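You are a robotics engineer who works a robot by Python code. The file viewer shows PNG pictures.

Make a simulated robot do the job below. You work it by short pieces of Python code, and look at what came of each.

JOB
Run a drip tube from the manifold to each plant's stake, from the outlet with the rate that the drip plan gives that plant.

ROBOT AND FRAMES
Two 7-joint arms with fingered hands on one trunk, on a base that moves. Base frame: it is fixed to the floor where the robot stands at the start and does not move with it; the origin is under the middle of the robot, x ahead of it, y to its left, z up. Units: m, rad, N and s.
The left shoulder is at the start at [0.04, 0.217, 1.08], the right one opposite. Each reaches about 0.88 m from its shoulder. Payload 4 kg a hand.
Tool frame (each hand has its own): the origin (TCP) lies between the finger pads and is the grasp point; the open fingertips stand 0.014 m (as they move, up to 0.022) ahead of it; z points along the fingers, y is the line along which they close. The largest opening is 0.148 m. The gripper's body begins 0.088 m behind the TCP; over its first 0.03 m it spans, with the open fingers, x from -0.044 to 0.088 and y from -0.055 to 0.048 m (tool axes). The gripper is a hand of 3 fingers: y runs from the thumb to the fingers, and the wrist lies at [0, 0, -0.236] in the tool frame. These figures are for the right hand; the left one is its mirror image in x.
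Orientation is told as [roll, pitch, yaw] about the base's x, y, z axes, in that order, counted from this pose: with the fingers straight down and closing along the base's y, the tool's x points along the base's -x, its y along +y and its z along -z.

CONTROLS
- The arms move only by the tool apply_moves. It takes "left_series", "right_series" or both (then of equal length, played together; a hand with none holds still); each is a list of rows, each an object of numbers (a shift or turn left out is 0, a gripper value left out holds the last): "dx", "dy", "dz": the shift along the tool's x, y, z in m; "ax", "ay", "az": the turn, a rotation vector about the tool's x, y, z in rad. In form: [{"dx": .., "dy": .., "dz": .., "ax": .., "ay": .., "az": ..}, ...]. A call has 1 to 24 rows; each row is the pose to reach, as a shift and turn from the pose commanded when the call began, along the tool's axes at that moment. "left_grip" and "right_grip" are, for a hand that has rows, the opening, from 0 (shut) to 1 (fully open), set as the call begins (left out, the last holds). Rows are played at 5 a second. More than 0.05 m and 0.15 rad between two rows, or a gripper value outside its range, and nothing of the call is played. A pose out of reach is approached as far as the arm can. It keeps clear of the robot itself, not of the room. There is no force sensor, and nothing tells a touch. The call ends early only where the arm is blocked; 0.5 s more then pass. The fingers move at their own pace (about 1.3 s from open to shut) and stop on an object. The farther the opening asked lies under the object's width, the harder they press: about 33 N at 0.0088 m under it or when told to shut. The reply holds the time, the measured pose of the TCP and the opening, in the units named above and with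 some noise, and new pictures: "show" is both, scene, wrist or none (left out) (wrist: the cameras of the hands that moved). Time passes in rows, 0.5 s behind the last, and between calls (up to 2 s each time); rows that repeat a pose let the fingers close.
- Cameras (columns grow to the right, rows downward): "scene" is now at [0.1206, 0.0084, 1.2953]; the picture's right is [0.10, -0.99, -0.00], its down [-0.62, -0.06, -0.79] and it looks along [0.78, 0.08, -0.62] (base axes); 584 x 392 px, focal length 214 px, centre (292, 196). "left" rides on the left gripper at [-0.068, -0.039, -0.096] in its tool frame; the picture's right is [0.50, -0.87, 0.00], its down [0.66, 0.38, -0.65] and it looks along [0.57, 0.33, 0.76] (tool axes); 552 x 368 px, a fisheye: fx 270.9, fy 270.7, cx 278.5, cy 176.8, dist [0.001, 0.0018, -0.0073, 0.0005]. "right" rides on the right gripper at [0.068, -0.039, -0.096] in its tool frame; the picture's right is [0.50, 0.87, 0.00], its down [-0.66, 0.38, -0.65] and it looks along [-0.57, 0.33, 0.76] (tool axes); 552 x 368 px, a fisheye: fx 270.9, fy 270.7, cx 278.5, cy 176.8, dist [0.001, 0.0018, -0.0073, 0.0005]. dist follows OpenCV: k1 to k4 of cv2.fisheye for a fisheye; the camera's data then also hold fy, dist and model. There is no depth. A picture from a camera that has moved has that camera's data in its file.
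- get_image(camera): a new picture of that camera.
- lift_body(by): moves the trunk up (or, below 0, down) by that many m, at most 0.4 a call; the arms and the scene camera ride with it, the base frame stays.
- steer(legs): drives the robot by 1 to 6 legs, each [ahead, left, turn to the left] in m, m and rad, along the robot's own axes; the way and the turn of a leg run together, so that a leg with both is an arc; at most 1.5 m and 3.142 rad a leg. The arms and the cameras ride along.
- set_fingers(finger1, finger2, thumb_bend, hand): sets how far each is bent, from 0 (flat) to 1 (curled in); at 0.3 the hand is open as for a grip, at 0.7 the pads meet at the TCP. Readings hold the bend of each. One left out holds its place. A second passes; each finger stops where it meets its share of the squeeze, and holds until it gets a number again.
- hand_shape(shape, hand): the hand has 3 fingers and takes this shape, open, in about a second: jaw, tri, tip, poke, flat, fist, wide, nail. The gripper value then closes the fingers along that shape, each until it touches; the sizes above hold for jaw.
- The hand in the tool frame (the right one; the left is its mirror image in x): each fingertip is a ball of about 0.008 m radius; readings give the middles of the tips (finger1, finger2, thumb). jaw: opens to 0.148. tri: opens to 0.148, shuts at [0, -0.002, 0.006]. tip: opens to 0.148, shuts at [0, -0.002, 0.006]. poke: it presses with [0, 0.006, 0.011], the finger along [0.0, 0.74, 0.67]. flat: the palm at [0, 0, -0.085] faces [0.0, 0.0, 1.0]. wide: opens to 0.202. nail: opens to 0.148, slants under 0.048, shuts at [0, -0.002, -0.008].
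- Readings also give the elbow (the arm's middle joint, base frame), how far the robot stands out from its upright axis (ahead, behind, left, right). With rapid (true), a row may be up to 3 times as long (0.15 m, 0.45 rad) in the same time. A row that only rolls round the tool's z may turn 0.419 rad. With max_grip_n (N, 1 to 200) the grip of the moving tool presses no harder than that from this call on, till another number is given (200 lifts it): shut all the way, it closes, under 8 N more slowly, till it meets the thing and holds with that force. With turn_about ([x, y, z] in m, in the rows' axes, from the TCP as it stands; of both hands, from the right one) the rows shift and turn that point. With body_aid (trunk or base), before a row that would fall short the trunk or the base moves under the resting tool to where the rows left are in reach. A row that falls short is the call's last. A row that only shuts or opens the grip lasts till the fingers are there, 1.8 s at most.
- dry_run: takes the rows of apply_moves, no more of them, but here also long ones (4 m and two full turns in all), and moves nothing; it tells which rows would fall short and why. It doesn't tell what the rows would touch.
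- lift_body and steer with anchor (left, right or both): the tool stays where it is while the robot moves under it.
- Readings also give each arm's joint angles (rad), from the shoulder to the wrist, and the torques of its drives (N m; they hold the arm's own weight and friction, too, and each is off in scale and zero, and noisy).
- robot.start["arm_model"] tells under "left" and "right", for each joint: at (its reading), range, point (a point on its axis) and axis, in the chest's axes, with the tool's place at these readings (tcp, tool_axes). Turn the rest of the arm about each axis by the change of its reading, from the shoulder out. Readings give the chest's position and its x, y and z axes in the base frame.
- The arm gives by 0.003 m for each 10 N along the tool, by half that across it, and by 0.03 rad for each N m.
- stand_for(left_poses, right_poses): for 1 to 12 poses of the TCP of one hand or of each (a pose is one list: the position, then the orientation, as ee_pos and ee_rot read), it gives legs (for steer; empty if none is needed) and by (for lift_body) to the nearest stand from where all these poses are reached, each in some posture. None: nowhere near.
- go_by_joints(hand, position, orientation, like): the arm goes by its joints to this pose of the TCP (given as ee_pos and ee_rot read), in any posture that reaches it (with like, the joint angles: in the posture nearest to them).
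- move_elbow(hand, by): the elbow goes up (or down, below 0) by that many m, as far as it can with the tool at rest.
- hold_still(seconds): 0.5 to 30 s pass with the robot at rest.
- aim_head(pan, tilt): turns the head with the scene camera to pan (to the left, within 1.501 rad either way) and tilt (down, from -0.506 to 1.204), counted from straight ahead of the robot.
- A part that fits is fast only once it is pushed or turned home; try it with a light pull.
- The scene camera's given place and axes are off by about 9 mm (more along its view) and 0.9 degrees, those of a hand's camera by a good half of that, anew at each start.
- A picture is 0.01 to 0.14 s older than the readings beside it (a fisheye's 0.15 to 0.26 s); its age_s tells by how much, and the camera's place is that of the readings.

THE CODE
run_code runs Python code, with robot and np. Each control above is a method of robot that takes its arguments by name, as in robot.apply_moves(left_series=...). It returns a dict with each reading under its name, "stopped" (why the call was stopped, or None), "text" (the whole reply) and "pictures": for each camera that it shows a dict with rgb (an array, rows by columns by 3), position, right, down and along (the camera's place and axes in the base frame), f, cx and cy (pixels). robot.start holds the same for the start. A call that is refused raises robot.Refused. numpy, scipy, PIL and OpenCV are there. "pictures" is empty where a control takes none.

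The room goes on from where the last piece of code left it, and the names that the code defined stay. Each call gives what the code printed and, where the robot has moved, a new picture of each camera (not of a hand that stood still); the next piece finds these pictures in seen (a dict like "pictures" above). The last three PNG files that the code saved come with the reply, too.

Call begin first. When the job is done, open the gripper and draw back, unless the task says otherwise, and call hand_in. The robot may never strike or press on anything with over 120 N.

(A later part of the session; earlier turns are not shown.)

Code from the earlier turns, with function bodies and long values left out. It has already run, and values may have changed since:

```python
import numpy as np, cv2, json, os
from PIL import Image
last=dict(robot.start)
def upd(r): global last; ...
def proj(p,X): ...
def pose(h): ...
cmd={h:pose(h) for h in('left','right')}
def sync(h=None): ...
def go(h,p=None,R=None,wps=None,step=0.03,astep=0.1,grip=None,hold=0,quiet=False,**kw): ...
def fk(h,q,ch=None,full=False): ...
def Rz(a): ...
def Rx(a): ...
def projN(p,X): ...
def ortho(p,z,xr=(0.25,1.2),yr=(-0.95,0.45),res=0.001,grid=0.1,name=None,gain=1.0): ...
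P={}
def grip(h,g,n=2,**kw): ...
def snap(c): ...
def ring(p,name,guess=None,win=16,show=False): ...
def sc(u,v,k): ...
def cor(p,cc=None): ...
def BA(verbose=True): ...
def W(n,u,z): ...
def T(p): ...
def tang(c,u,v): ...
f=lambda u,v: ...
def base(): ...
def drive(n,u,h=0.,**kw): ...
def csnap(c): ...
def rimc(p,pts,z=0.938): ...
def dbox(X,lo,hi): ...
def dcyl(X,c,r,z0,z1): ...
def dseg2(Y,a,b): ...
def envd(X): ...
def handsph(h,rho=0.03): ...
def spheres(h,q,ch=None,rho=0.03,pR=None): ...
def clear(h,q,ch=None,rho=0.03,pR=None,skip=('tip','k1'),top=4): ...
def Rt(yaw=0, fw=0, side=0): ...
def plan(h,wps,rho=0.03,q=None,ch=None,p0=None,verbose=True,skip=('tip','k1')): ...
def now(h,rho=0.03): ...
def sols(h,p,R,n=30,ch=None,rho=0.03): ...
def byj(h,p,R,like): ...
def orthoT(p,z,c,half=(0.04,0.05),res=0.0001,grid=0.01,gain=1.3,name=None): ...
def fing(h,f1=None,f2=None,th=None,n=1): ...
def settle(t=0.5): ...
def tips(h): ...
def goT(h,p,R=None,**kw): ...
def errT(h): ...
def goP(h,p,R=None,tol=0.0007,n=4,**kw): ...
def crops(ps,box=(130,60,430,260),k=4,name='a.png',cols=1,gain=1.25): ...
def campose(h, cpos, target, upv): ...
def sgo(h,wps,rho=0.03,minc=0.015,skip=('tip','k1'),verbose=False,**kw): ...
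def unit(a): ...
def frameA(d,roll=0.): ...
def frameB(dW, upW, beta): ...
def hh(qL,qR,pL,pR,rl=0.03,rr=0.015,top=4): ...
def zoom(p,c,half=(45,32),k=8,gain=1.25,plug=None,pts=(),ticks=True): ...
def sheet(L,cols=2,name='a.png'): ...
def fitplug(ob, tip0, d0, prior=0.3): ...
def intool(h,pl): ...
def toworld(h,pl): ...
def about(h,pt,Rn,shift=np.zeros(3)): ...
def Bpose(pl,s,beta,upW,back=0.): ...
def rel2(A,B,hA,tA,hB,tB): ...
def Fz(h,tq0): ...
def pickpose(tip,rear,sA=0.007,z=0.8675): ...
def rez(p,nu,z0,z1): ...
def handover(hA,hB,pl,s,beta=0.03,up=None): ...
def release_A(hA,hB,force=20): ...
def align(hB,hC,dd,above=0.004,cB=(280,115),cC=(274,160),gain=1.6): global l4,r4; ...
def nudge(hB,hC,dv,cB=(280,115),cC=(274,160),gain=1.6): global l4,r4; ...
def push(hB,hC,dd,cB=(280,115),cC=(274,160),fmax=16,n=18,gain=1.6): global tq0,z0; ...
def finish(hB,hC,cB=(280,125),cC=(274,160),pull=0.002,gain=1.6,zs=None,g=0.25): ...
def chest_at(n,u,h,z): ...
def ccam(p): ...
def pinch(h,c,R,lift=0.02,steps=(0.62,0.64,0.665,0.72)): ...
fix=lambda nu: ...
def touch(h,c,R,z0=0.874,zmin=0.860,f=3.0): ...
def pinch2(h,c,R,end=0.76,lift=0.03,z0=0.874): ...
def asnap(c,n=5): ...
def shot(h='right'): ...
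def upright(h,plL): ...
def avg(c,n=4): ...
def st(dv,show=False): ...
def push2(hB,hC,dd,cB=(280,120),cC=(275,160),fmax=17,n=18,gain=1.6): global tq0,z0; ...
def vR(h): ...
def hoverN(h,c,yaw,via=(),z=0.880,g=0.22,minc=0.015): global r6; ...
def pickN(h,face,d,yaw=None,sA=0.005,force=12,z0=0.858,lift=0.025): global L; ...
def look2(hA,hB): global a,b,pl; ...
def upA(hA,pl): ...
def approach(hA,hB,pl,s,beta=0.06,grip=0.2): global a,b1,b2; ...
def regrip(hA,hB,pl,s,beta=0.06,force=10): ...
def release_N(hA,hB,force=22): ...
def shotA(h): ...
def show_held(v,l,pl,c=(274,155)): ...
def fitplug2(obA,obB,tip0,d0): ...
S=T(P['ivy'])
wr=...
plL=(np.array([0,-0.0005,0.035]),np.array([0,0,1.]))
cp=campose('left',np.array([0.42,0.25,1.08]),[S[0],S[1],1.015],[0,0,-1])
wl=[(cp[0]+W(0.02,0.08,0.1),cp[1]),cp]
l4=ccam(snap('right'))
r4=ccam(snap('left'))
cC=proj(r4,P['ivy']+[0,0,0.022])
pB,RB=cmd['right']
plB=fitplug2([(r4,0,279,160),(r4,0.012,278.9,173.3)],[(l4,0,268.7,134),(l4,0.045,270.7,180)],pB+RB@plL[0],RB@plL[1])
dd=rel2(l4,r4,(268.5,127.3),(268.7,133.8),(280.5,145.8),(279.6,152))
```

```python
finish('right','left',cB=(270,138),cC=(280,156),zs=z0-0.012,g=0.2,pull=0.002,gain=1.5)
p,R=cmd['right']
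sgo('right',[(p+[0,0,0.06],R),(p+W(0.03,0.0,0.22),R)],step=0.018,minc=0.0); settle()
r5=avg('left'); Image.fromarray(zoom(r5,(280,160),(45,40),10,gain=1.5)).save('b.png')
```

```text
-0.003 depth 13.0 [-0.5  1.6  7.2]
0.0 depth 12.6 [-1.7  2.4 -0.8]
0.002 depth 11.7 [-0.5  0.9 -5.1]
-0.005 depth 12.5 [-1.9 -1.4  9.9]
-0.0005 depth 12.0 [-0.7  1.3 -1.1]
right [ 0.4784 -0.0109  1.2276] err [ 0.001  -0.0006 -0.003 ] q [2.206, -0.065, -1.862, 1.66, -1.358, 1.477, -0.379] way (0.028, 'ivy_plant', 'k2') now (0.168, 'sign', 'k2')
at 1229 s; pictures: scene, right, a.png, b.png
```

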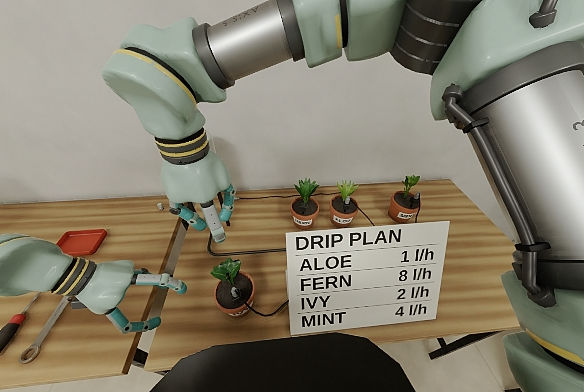

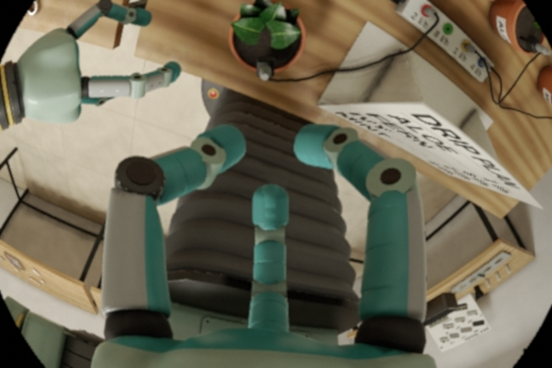

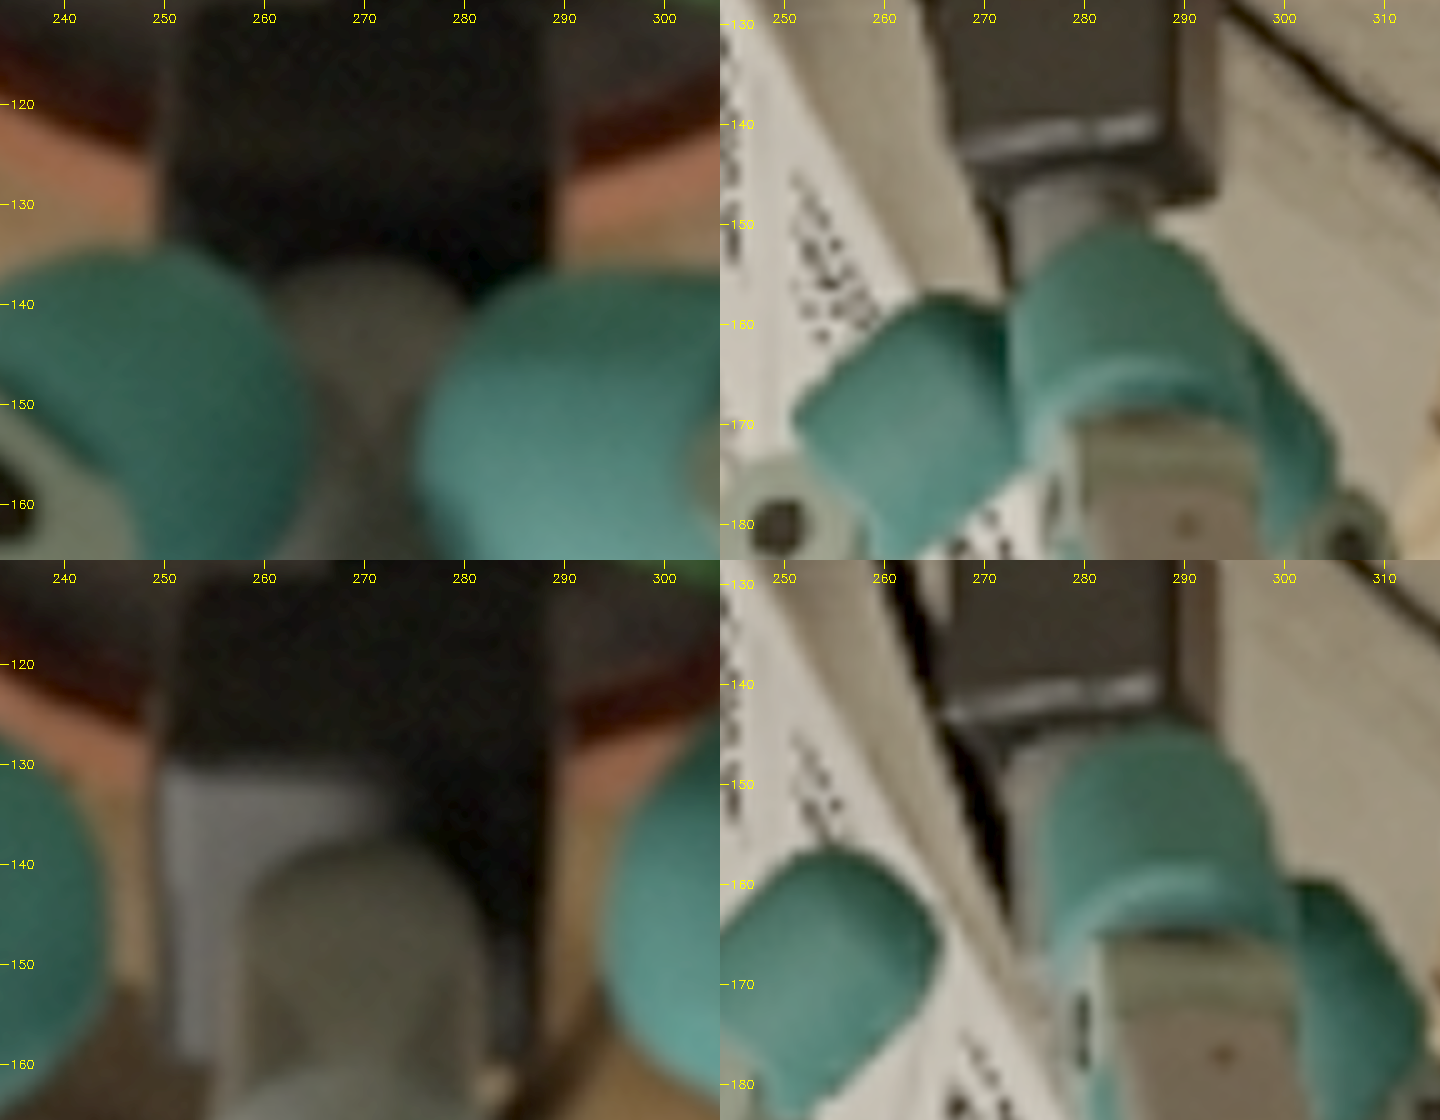

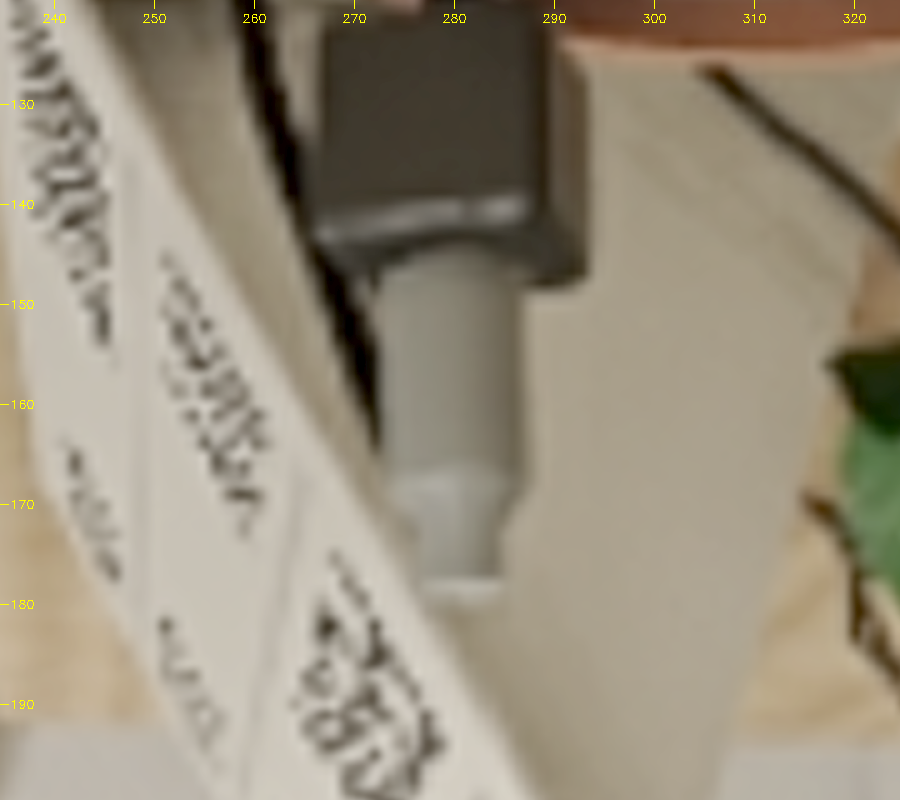

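```python
p,R=cmd['left']
sgo('left',[(p+W(0.02,0.08,0.1),R),(W(0.55,0.2,1.26),Rt(2.4))],rho=0.05)
sgo('right',[(W(0.50,-0.2,1.27),Rt(2.4)),(W(0.45,-0.38,1.27),Rt(1.6))])
for hd,bu,cz in((-0.95,-0.12,1.32),(-0.95,-0.12,1.27),(-1.05,-0.15,1.27)):
    ch=chest_at(0.075,bu,hd,cz); print('---',hd,bu,cz)
    q=np.array(last['left_joint angles'])
    p0,R0_=fk('left',q,ch)
    Rd=Rt(1.571,0.25)
    plan('left',[(W(0.66,-0.08,1.22),Rt(1.571)),(W(0.80,-0.065,1.05),Rd),(W(0.925,-0.06,0.93),Rd),(W(0.925,-0.06,0.865),Rd),(W(0.69,-0.07,0.865),Rd)],ch=ch,p0=(p0,R0_))
```

```text
left [0.5488 0.1981 1.2595] err [-0.0012 -0.0019 -0.0005] q [2.26, 0.935, -2.004, 1.819, -1.808, 1.974, 0.988] way (0.117, 'ivy_plant', 'k2') now (0.182, 'tank', 'k2')
right [ 0.4509 -0.3845  1.2727] err [ 0.0009 -0.0045  0.0027] q [2.538, 0.935, -2.149, 2.185, -1.564, 1.792, 0.469] way (0.156, 'sign', 'k2') now (0.183, 'sign', 'k2')
--- -0.95 -0.12 1.32
[ 0.66 -0.08  1.22] ik 0.000 q [ 2.7   1.57 -2.24  1.98 -2.48  2.65  0.3 ] elb [0.59 0.16 1.34] 
   way [(0.106, 'tank', 'cam'), (0.164, 'sign', 'k2'), (0.223, 'ivy_plant', 'k2')] end [(0.106, 'tank', 'cam'), (0.164, 'sign', 'k2')]
[ 0.8   -0.065  1.05 ] ik 0.000 q [ 2.4   1.6  -2.52  1.73 -2.32  1.61  0.65] elb [0.59 0.17 1.31] 
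   way [(0.026, 'tank', 'cam'), (0.085, 'fern_plant', 'k2'), (0.126, 'fern_stake', 'k2')] end [(0.026, 'tank', 'cam'), (0.085, 'fern_plant', 'k2')]
[ 0.925 -0.06   0.93 ] ik 0.000 q [ 1.52  1.16 -2.3   0.84 -1.41  0.93  0.33] elb [0.64 0.03 1.29] 
   way [(0.007, 'tank', 'fore2'), (0.023, 'wall', 'k2'), (0.098, 'table', 'k2')] end [(0.007, 'tank', 'fore2'), (0.023, 'wall', 'k2')]
[ 0.925 -0.06   0.865] ik 0.000 q [ 1.22  1.04 -2.16  0.59 -1.2   0.85  0.18] elb [ 0.63 -0.    1.24] 
   way [(0.013, 'tank', 'fore2'), (0.023, 'wall', 'k2'), (0.065, 'table', 'k2')] end [(0.023, 'wall', 'k2'), (0.025, 'tank', 'fore2')]
[ 0.69  -0.07   0.865] ik 0.000 q [ 1.51  1.43 -2.36  1.92 -2.55  0.98  1.58] elb [0.61 0.12 1.29] 
   way [(0.013, 'tank', 'fore2'), (0.033, 'table', 'k2'), (0.063, 'wall', 'k2')] end [(0.033, 'table', 'k2'), (0.049, 'ivy_plant', 'wrist')]
--- -0.95 -0.12 1.27
[ 0.66 -0.08  1.22] ik 0.000 q [ 2.92  1.47 -2.38  1.9  -2.51  2.79  0.17] elb [0.59 0.16 1.32] 
   way [(0.106, 'tank', 'cam'), (0.164, 'sign', 'k2'), (0.202, 'ivy_plant', 'upper')] end [(0.106, 'tank', 'cam'), (0.164, 'sign', 'k2')]
[ 0.8   -0.065  1.05 ] ik 0.000 q [ 2.58  1.61 -2.52  1.73 -2.4   1.84  0.51] elb [0.59 0.17 1.26] 
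   way [(0.026, 'tank', 'cam'), (0.085, 'fern_plant', 'k2'), (0.126, 'fern_stake', 'k2')] end [(0.026, 'tank', 'cam'), (0.085, 'fern_plant', 'k2')]
[ 0.925 -0.06   0.93 ] ik 0.000 q [ 1.73  1.22 -2.36  0.94 -1.56  1.04  0.35] elb [0.64 0.05 1.27] 
   way [(-0.003, 'tank', 'fore2'), (0.023, 'wall', 'k2'), (0.098, 'table', 'k2')] end [(-0.003, 'tank', 'fore2'), (0.023, 'wall', 'k2')]
[ 0.925 -0.06   0.865] ik 0.000 q [ 1.45  1.14 -2.27  0.8  -1.37  0.9   0.31] elb [0.64 0.02 1.23] 
   way [(0.001, 'tank', 'fore2'), (0.023, 'wall', 'k2'), (0.065, 'table', 'k2')] end [(0.008, 'tank', 'fore2'), (0.023, 'wall', 'k2')]
[ 0.69  -0.07   0.865] ik 0.000 q [ 1.74  1.54 -2.39  2.02 -2.51  1.17  1.37] elb [0.59 0.16 1.25] 
   way [(0.005, 'tank', 'fore2'), (0.033, 'table', 'k2'), (0.063, 'wall', 'k2')] end [(0.033, 'table', 'k2'), (0.049, 'ivy_plant', 'wrist')]
--- -1.05 -0.15 1.27
[ 0.66 -0.08  1.22] ik 0.084 q [ 2.92  1.49 -2.43  1.86 -2.57  2.81  0.18] elb [0.62 0.07 1.31] 
   way [(0.091, 'tank', 'elbow'), (0.146, 'sign', 'k2'), (0.195, 'ivy_plant', 'upper')] end [(0.091, 'tank', 'elbow'), (0.164, 'sign', 'k2')]
[ 0.8   -0.065  1.05 ] ik 0.076 q [ 2.23  1.85 -1.99  1.78 -2.61  2.07  0.26] elb [0.57 0.15 1.21] 
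   way [(0.026, 'tank', 'cam'), (0.085, 'fern_plant', 'k2'), (0.125, 'ivy_plant', 'elbow')] end [(0.026, 'tank', 'cam'), (0.085, 'fern_plant', 'k2')]
[ 0.925 -0.06   0.93 ] ik 0.000 q [ 1.92  1.44 -2.5   1.02 -1.64  1.06  0.31] elb [0.63 0.04 1.27] 
   way [(0.001, 'tank', 'fore2'), (0.023, 'wall', 'k2'), (0.098, 'table', 'k2')] end [(0.001, 'tank', 'fore2'), (0.023, 'wall', 'k2')]
[ 0.925 -0.06   0.865] ik 0.000 q [ 1.54  1.33 -2.42  0.88 -1.28  0.82  0.27] elb [0.64 0.   1.24] 
   way [(0.007, 'tank', 'fore2'), (0.023, 'wall', 'k2'), (0.065, 'table', 'k2')] end [(0.016, 'tank', 'fore2'), (0.023, 'wall', 'k2')]
[ 0.69  -0.07   0.865] ik 0.000 q [ 1.7   1.82 -2.32  2.06 -2.55  1.2   1.22] elb [0.56 0.16 1.24] 
   way [(0.011, 'tank', 'fore2'), (0.033, 'table', 'k2'), (0.063, 'wall', 'k2')] end [(0.033, 'table', 'k2'), (0.049, 'ivy_plant', 'wrist2')]
at 1236 s; pictures: scene, right, left
```

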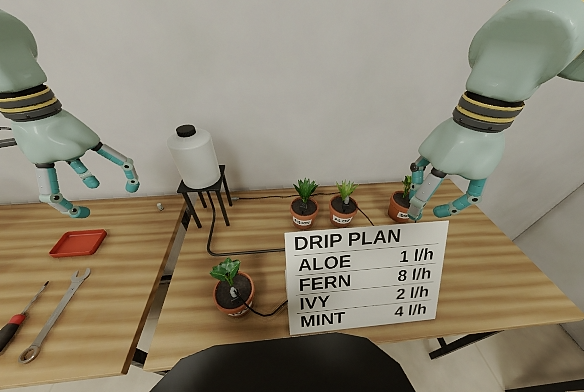

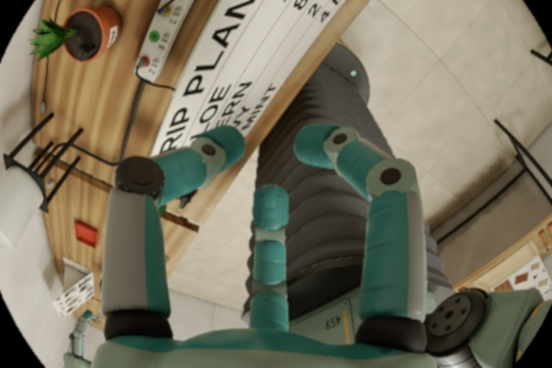

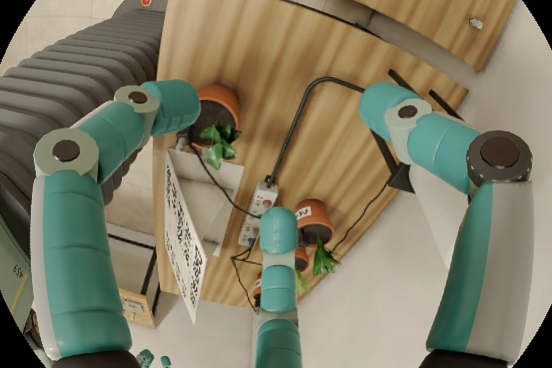

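```python
for hd,bu,cz in((0.9,0.03,1.32),(0.9,0.0,1.29),(0.8,0.05,1.29)):
    ch=chest_at(0.075,bu,hd,cz); print('---',hd,bu,cz)
    q=np.array(last['right_joint angles'])
    p0,R0_=fk('right',q,ch); print(T(p0))
    Rd=Rt(1.571,0.25)
    plan('right',[(W(0.66,-0.05,1.22),Rt(1.571)),(W(0.80,-0.05,1.05),Rd),(W(0.925,-0.05,0.93),Rd),(W(0.925,-0.05,0.865),Rd),(W(0.69,-0.06,0.865),Rd)],ch=ch,p0=(p0,R0_))
```

```text
--- 0.9 0.03 1.32
[0.4992 0.1403 1.266 ]
[ 0.66 -0.05  1.22] ik 0.000 q [ 2.86  1.6  -2.37  1.96 -2.63  2.79  0.09] elb [ 0.57 -0.28  1.32] 
   way [(0.102, 'tank', 'k2'), (0.161, 'sign', 'elbow'), (0.217, 'ivy_plant', 'k2')] end [(0.113, 'tank', 'k2'), (0.133, 'sign', 'elbow')]
[ 0.8  -0.05  1.05] ik 0.000 q [ 2.36  1.56 -2.52  1.7  -2.25  1.54  0.63] elb [ 0.58 -0.27  1.32] 
   way [(0.05, 'tank', 'wrist'), (0.098, 'fern_plant', 'k2'), (0.13, 'sign', 'elbow')] end [(0.05, 'tank', 'wrist'), (0.098, 'fern_plant', 'k2')]
[ 0.925 -0.05   0.93 ] ik 0.000 q [ 1.48  1.11 -2.26  0.77 -1.38  0.94  0.25] elb [ 0.63 -0.13  1.29] 
   way [(0.023, 'wall', 'k2'), (0.04, 'tank', 'wrist'), (0.098, 'table', 'k2')] end [(0.023, 'wall', 'k2'), (0.04, 'tank', 'wrist')]
[ 0.925 -0.05   0.865] ik 0.000 q [ 1.18  0.97 -2.11  0.48 -1.18  0.9   0.07] elb [ 0.62 -0.09  1.22] 
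   way [(0.023, 'wall', 'k2'), (0.04, 'tank', 'wrist'), (0.065, 'table', 'k2')] end [(0.023, 'wall', 'k2'), (0.033, 'table', 'k2')]
[ 0.69  -0.06   0.865] ik 0.000 q [ 1.49  1.46 -2.33  1.9  -2.53  0.94  1.49] elb [ 0.59 -0.25  1.3 ] 
   way [(0.033, 'table', 'k2'), (0.042, 'tank', 'wrist'), (0.063, 'wall', 'k2')] end [(0.033, 'table', 'k2'), (0.044, 'ivy_plant', 'wrist')]
--- 0.9 0.0 1.29
[0.4992 0.1103 1.236 ]
[ 0.66 -0.05  1.22] ik 0.000 q [ 2.92  1.44 -2.49  1.91 -2.27  2.49  0.37] elb [ 0.57 -0.29  1.35] 
   way [(0.104, 'tank', 'k2'), (0.17, 'sign', 'k2'), (0.212, 'ivy_plant', 'k2')] end [(0.113, 'tank', 'k2'), (0.16, 'sign', 'elbow')]
[ 0.8  -0.05  1.05] ik 0.000 q [ 2.38  1.46 -2.52  1.7  -2.2   1.57  0.68] elb [ 0.59 -0.28  1.32] 
   way [(0.05, 'tank', 'wrist'), (0.098, 'fern_plant', 'k2'), (0.129, 'sign', 'elbow')] end [(0.05, 'tank', 'wrist'), (0.098, 'fern_plant', 'k2')]
[ 0.925 -0.05   0.93 ] ik 0.000 q [ 1.58  1.09 -2.27  0.83 -1.48  1.02  0.32] elb [ 0.63 -0.15  1.27] 
   way [(0.023, 'wall', 'k2'), (0.04, 'tank', 'wrist'), (0.098, 'table', 'k2')] end [(0.023, 'wall', 'k2'), (0.04, 'tank', 'wrist')]
[ 0.925 -0.05   0.865] ik 0.000 q [ 1.33  1.   -2.17  0.62 -1.32  0.93  0.22] elb [ 0.63 -0.12  1.22] 
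   way [(0.023, 'wall', 'k2'), (0.04, 'tank', 'wrist'), (0.065, 'table', 'k2')] end [(0.023, 'wall', 'k2'), (0.033, 'table', 'k2')]
[ 0.69  -0.06   0.865] ik 0.000 q [ 1.62  1.44 -2.36  1.96 -2.5   1.07  1.44] elb [ 0.59 -0.27  1.27] 
   way [(0.033, 'table', 'k2'), (0.042, 'tank', 'wrist'), (0.063, 'wall', 'k2')] end [(0.033, 'table', 'k2'), (0.044, 'ivy_plant', 'wrist')]
--- 0.8 0.05 1.29
[0.5081 0.1174 1.236 ]
[ 0.66 -0.05  1.22] ik 0.000 q [ 2.9   1.4  -2.52  1.88 -2.19  2.39  0.32] elb [ 0.54 -0.29  1.36] 
   way [(0.102, 'tank', 'k2'), (0.171, 'sign', 'k2'), (0.213, 'ivy_plant', 'k2')] end [(0.113, 'tank', 'k2'), (0.169, 'sign', 'elbow')]
[ 0.8  -0.05  1.05] ik 0.000 q [ 2.32  1.39 -2.51  1.66 -2.11  1.47  0.63] elb [ 0.57 -0.26  1.33] 
   way [(0.05, 'tank', 'wrist'), (0.098, 'fern_plant', 'k2'), (0.137, 'fern_stake', 'k2')] end [(0.05, 'tank', 'wrist'), (0.098, 'fern_plant', 'k2')]
[ 0.925 -0.05   0.93 ] ik 0.000 q [ 1.53  1.02 -2.23  0.73 -1.44  1.04  0.18] elb [ 0.62 -0.13  1.27] 
   way [(0.023, 'wall', 'k2'), (0.04, 'tank', 'wrist'), (0.096, 'sign', 'elbow')] end [(0.023, 'wall', 'k2'), (0.04, 'tank', 'wrist')]
[ 0.925 -0.05   0.865] ik 0.000 q [ 1.28  0.9  -2.1   0.47 -1.28  0.99  0.04] elb [ 0.61 -0.09  1.21] 
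   way [(0.023, 'wall', 'k2'), (0.04, 'tank', 'wrist'), (0.065, 'table', 'k2')] end [(0.023, 'wall', 'k2'), (0.033, 'table', 'k2')]
[ 0.69  -0.06   0.865] ik 0.000 q [ 1.6   1.42 -2.33  1.93 -2.46  1.03  1.33] elb [ 0.57 -0.26  1.27] 
   way [(0.033, 'table', 'k2'), (0.042, 'tank', 'wrist'), (0.063, 'wall', 'k2')] end [(0.033, 'table', 'k2'), (0.042, 'sign', 'wrist2')]
at 1236 s; pictures: none, as the robot has not moved
```

```python
sgo('left',[(W(0.47,0.12,1.28),Rt(2.2))])
drive(0.072,0.0,0.0)
Rd=Rt(1.571,0.25)
sgo('right',[(W(0.60,-0.10,1.24),Rt(1.571,0.1)),(W(0.72,-0.055,1.12),Rd)],grip=0.25)
drive(0.072,0.0,0.9,anchor='right')
print(T(pose('right')[0]),T(pose('left')[0]),last['right_joint angles'],T(last['right_elbow']),last['chest position'])
print(clear('right',last['right_joint angles'],None,0.03,pose('right')))
```

```text
left [0.4681 0.1184 1.2799] err [-0.0019 -0.0016 -0.0001] q [2.314, 0.883, -1.859, 2.117, -1.665, 1.95, 1.173] way (0.202, 'tank', 'k2') now (0.26, 'tank', 'k2')
base [ 0.0759 -0.0047  0.0049] [0.438, 0.276, 0.553, 0.569]
right [ 0.7212 -0.0564  1.1213] err [ 0.0012 -0.0014  0.0013] q [1.864, 0.161, -2.077, 1.201, -1.709, 1.325, 0.609] way (0.086, 'tank', 'palm') now (0.086, 'tank', 'palm')
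base [0.0677 0.0025 0.8969] [0.439, 0.276, 0.549, 0.649]
[ 0.72   -0.0578  1.1198] [0.1183 0.4359 1.2803] [2.644, 1.648, -2.503, 2.028, -2.491, 2.028, 0.611] [ 0.561  -0.3202  1.3074] [0.0699, 0.0189, 1.3264]
[(0.088, 'tank', 'palm'), (0.113, 'sign', 'elbow'), (0.163, 'ivy_plant', 'k2'), (0.164, 'fern_plant', 'k2')]
at 1254 s; pictures: scene, right, left
```

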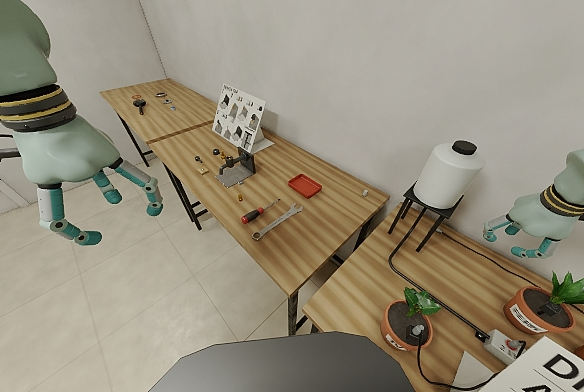

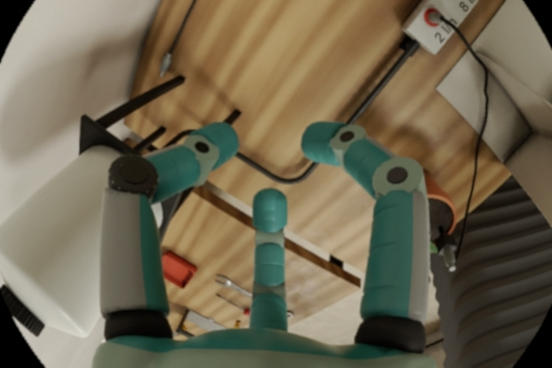

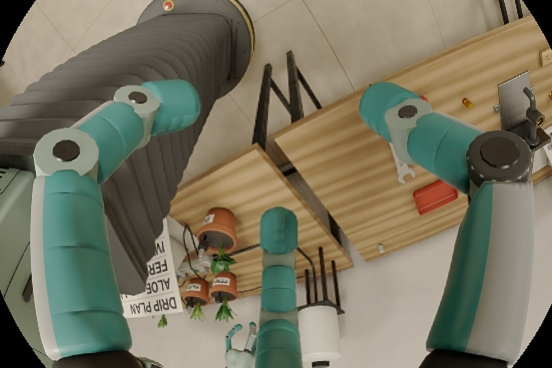

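```python
sgo('right',[(W(0.80,-0.05,1.03),Rd)],step=0.02)
upd(robot.lift_body(by=-0.04,anchor='right')); settle(); sync(); print(last['chest position'],T(pose('right')[0]))
sgo('right',[(W(0.89,-0.05,0.93),Rd),(W(0.92,-0.05,0.895),Rd)],step=0.015,minc=0.012); settle()
r6=ccam(snap('right')); orthoT(r6,0.853,(0.925,-0.02),(0.06,0.1),res=0.0002,grid=0.02,name='a.png');
```

```text
right [ 0.7985 -0.0487  1.031 ] err [-0.0015  0.0013  0.001 ] q [2.096, 1.445, -2.361, 1.672, -2.178, 1.407, 0.768] way (0.045, 'tank', 'wrist') now (0.045, 'tank', 'wrist')
[0.0695, 0.0191, 1.2803] [ 0.799  -0.0485  1.0312]
right [ 0.9203 -0.0505  0.8956] err [ 0.0003 -0.0005  0.0006] q [1.487, 1.1, -2.122, 0.819, -1.578, 1.031, 0.332] way (0.028, 'wall', 'k2') now (0.028, 'wall', 'k2')
at 1262 s; pictures: scene, right, left, a.png
```

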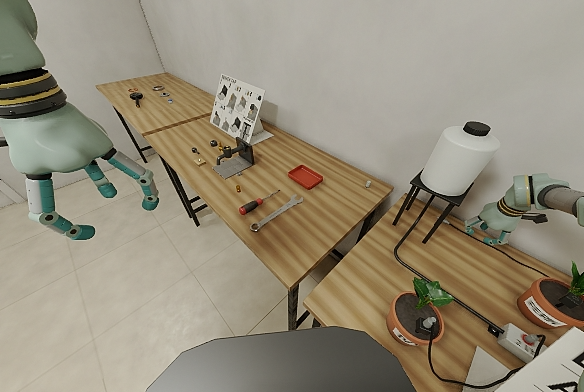

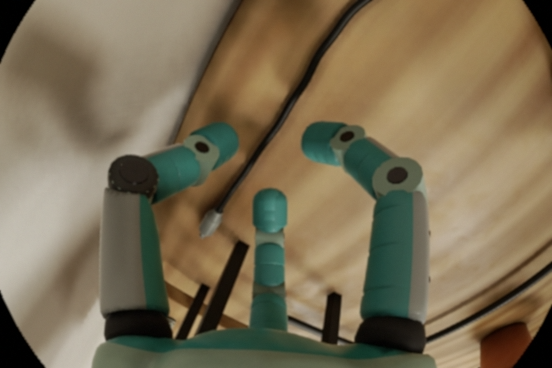

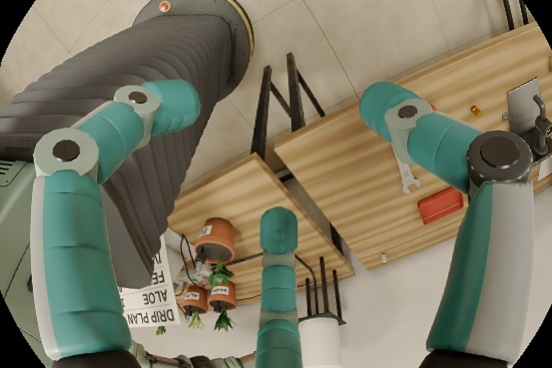

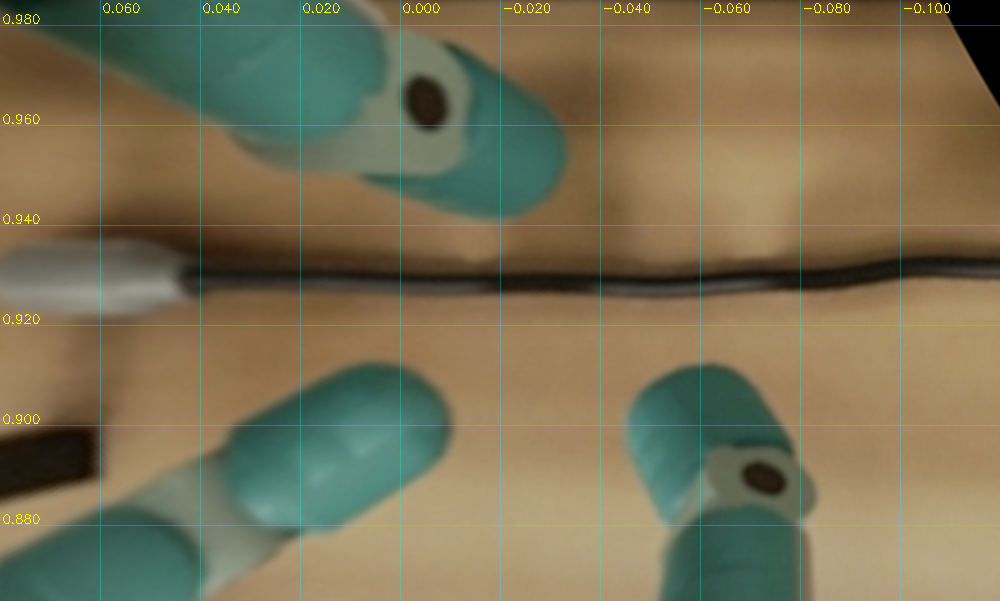

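```python
go('right',quiet=True,grip=0.0,hold=6,max_grip_n=15); settle(); print(last['right_fingertips'])
z,F=touch('right',(0.925,-0.045),Rd,z0=0.876,zmin=0.858,f=3.5)
p1=snap('right')
go('right',W(0.88,-0.045,z-0.0003),quiet=True,step=0.008); settle(); p2=snap('right')
sheet([cv2.resize(p['rgb'],(720,480)) for p in(p1,p2)]); zd=z
```

```text
[[0.0053, 0.0038, 0.0062], [-0.0062, 0.0037, 0.0063], [-0.0004, -0.0052, 0.0067]]
[(0.873, -0.4), (0.872, 1.0), (0.871, -0.1), (0.87, -0.7), (0.869, -1.9), (0.868, -0.2), (0.867, -2.6), (0.866, 1.6), (0.865, 2.7), (0.864, 3.5), (0.863, 6.4)] [0.8596 0.8598 0.8623]
at 1276 s; pictures: scene, right, a.png
```

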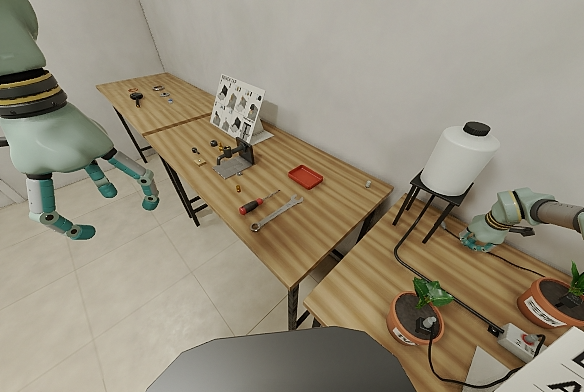

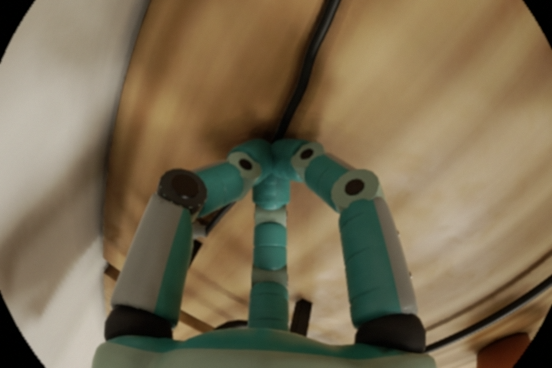

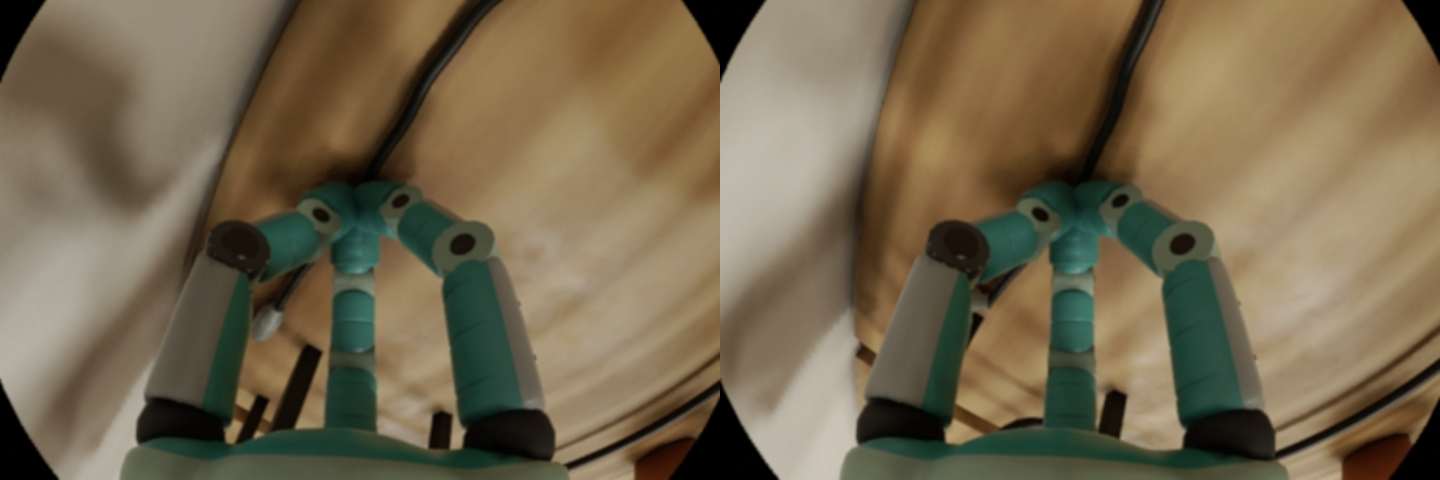

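```python
import inspect
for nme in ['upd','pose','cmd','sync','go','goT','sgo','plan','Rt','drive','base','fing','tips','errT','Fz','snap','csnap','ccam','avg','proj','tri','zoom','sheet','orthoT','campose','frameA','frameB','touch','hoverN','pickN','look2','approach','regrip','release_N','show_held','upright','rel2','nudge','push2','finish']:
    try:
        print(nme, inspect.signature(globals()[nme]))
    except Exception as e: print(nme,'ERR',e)
print(base())
print(T(pose('right')[0]), T(pose('left')[0]))
r=robot.get_image(camera='scene'); r=robot.get_image(camera='right')
```

```text
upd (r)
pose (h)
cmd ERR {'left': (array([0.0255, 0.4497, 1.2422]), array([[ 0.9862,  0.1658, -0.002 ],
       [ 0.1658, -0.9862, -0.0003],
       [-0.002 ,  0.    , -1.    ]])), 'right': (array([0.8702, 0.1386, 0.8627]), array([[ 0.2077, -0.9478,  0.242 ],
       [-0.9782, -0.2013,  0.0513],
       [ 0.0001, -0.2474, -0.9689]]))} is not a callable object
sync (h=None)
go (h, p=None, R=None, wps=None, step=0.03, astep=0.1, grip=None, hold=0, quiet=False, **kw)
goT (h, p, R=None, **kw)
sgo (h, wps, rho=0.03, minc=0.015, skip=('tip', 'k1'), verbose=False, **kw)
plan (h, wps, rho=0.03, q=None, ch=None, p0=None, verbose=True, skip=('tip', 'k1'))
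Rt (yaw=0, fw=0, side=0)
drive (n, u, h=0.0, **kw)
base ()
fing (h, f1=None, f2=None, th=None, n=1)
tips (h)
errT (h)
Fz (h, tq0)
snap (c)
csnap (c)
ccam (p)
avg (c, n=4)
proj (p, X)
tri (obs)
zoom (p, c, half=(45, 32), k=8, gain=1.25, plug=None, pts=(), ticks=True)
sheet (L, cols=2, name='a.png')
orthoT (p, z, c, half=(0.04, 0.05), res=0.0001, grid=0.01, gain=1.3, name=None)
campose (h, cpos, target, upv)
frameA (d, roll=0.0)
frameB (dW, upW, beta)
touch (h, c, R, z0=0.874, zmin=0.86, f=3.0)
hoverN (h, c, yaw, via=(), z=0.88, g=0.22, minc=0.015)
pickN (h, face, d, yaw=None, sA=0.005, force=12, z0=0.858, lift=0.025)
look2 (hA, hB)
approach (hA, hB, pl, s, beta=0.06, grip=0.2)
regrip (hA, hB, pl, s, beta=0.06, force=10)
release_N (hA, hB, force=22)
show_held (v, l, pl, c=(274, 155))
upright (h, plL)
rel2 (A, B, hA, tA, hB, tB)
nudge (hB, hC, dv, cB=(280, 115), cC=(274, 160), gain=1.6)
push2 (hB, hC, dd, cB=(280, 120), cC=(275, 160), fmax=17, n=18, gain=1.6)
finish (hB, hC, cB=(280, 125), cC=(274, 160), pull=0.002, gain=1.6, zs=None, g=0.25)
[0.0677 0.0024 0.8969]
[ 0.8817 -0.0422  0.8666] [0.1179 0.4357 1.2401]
at 1276 s; pictures: none, as the robot has not moved
```

```python
pr=csnap('right'); ps=csnap('scene')
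from PIL import Image
Image.fromarray(pr['rgb']).resize((1104,736),Image.LANCZOS).save('a.png')
Image.fromarray(ps['rgb']).resize((1168,784),Image.LANCZOS).save('b.png')
print(last.keys())
print(Rd, zd)
```

```text
dict_keys(['stopped', 'text', 't', 'left_ee_pos', 'left_ee_rot', 'left_gripper_width', 'left_shape', 'left_bend', 'left_fingertips', 'left_joint angles', 'left_joint torques', 'left_elbow', 'right_ee_pos', 'right_ee_rot', 'right_gripper_width', 'right_shape', 'right_bend', 'right_fingertips', 'right_joint angles', 'right_joint torques', 'right_elbow', 'trunk travel left (down, up)', 'robot x, y, heading', 'stands out', 'chest position', 'chest axes', 'head pan, tilt', 'pictures', 'arm_model', "left joints allow a turn about the tool's z of", 'taken', "right joints allow a turn about the tool's z of", 'cut short'])
[[ 0.2077 -0.9478  0.242 ]
 [-0.9782 -0.2013  0.0513]
 [ 0.0001 -0.2474 -0.9689]] 0.863
at 1276 s; pictures: a.png, b.png
```

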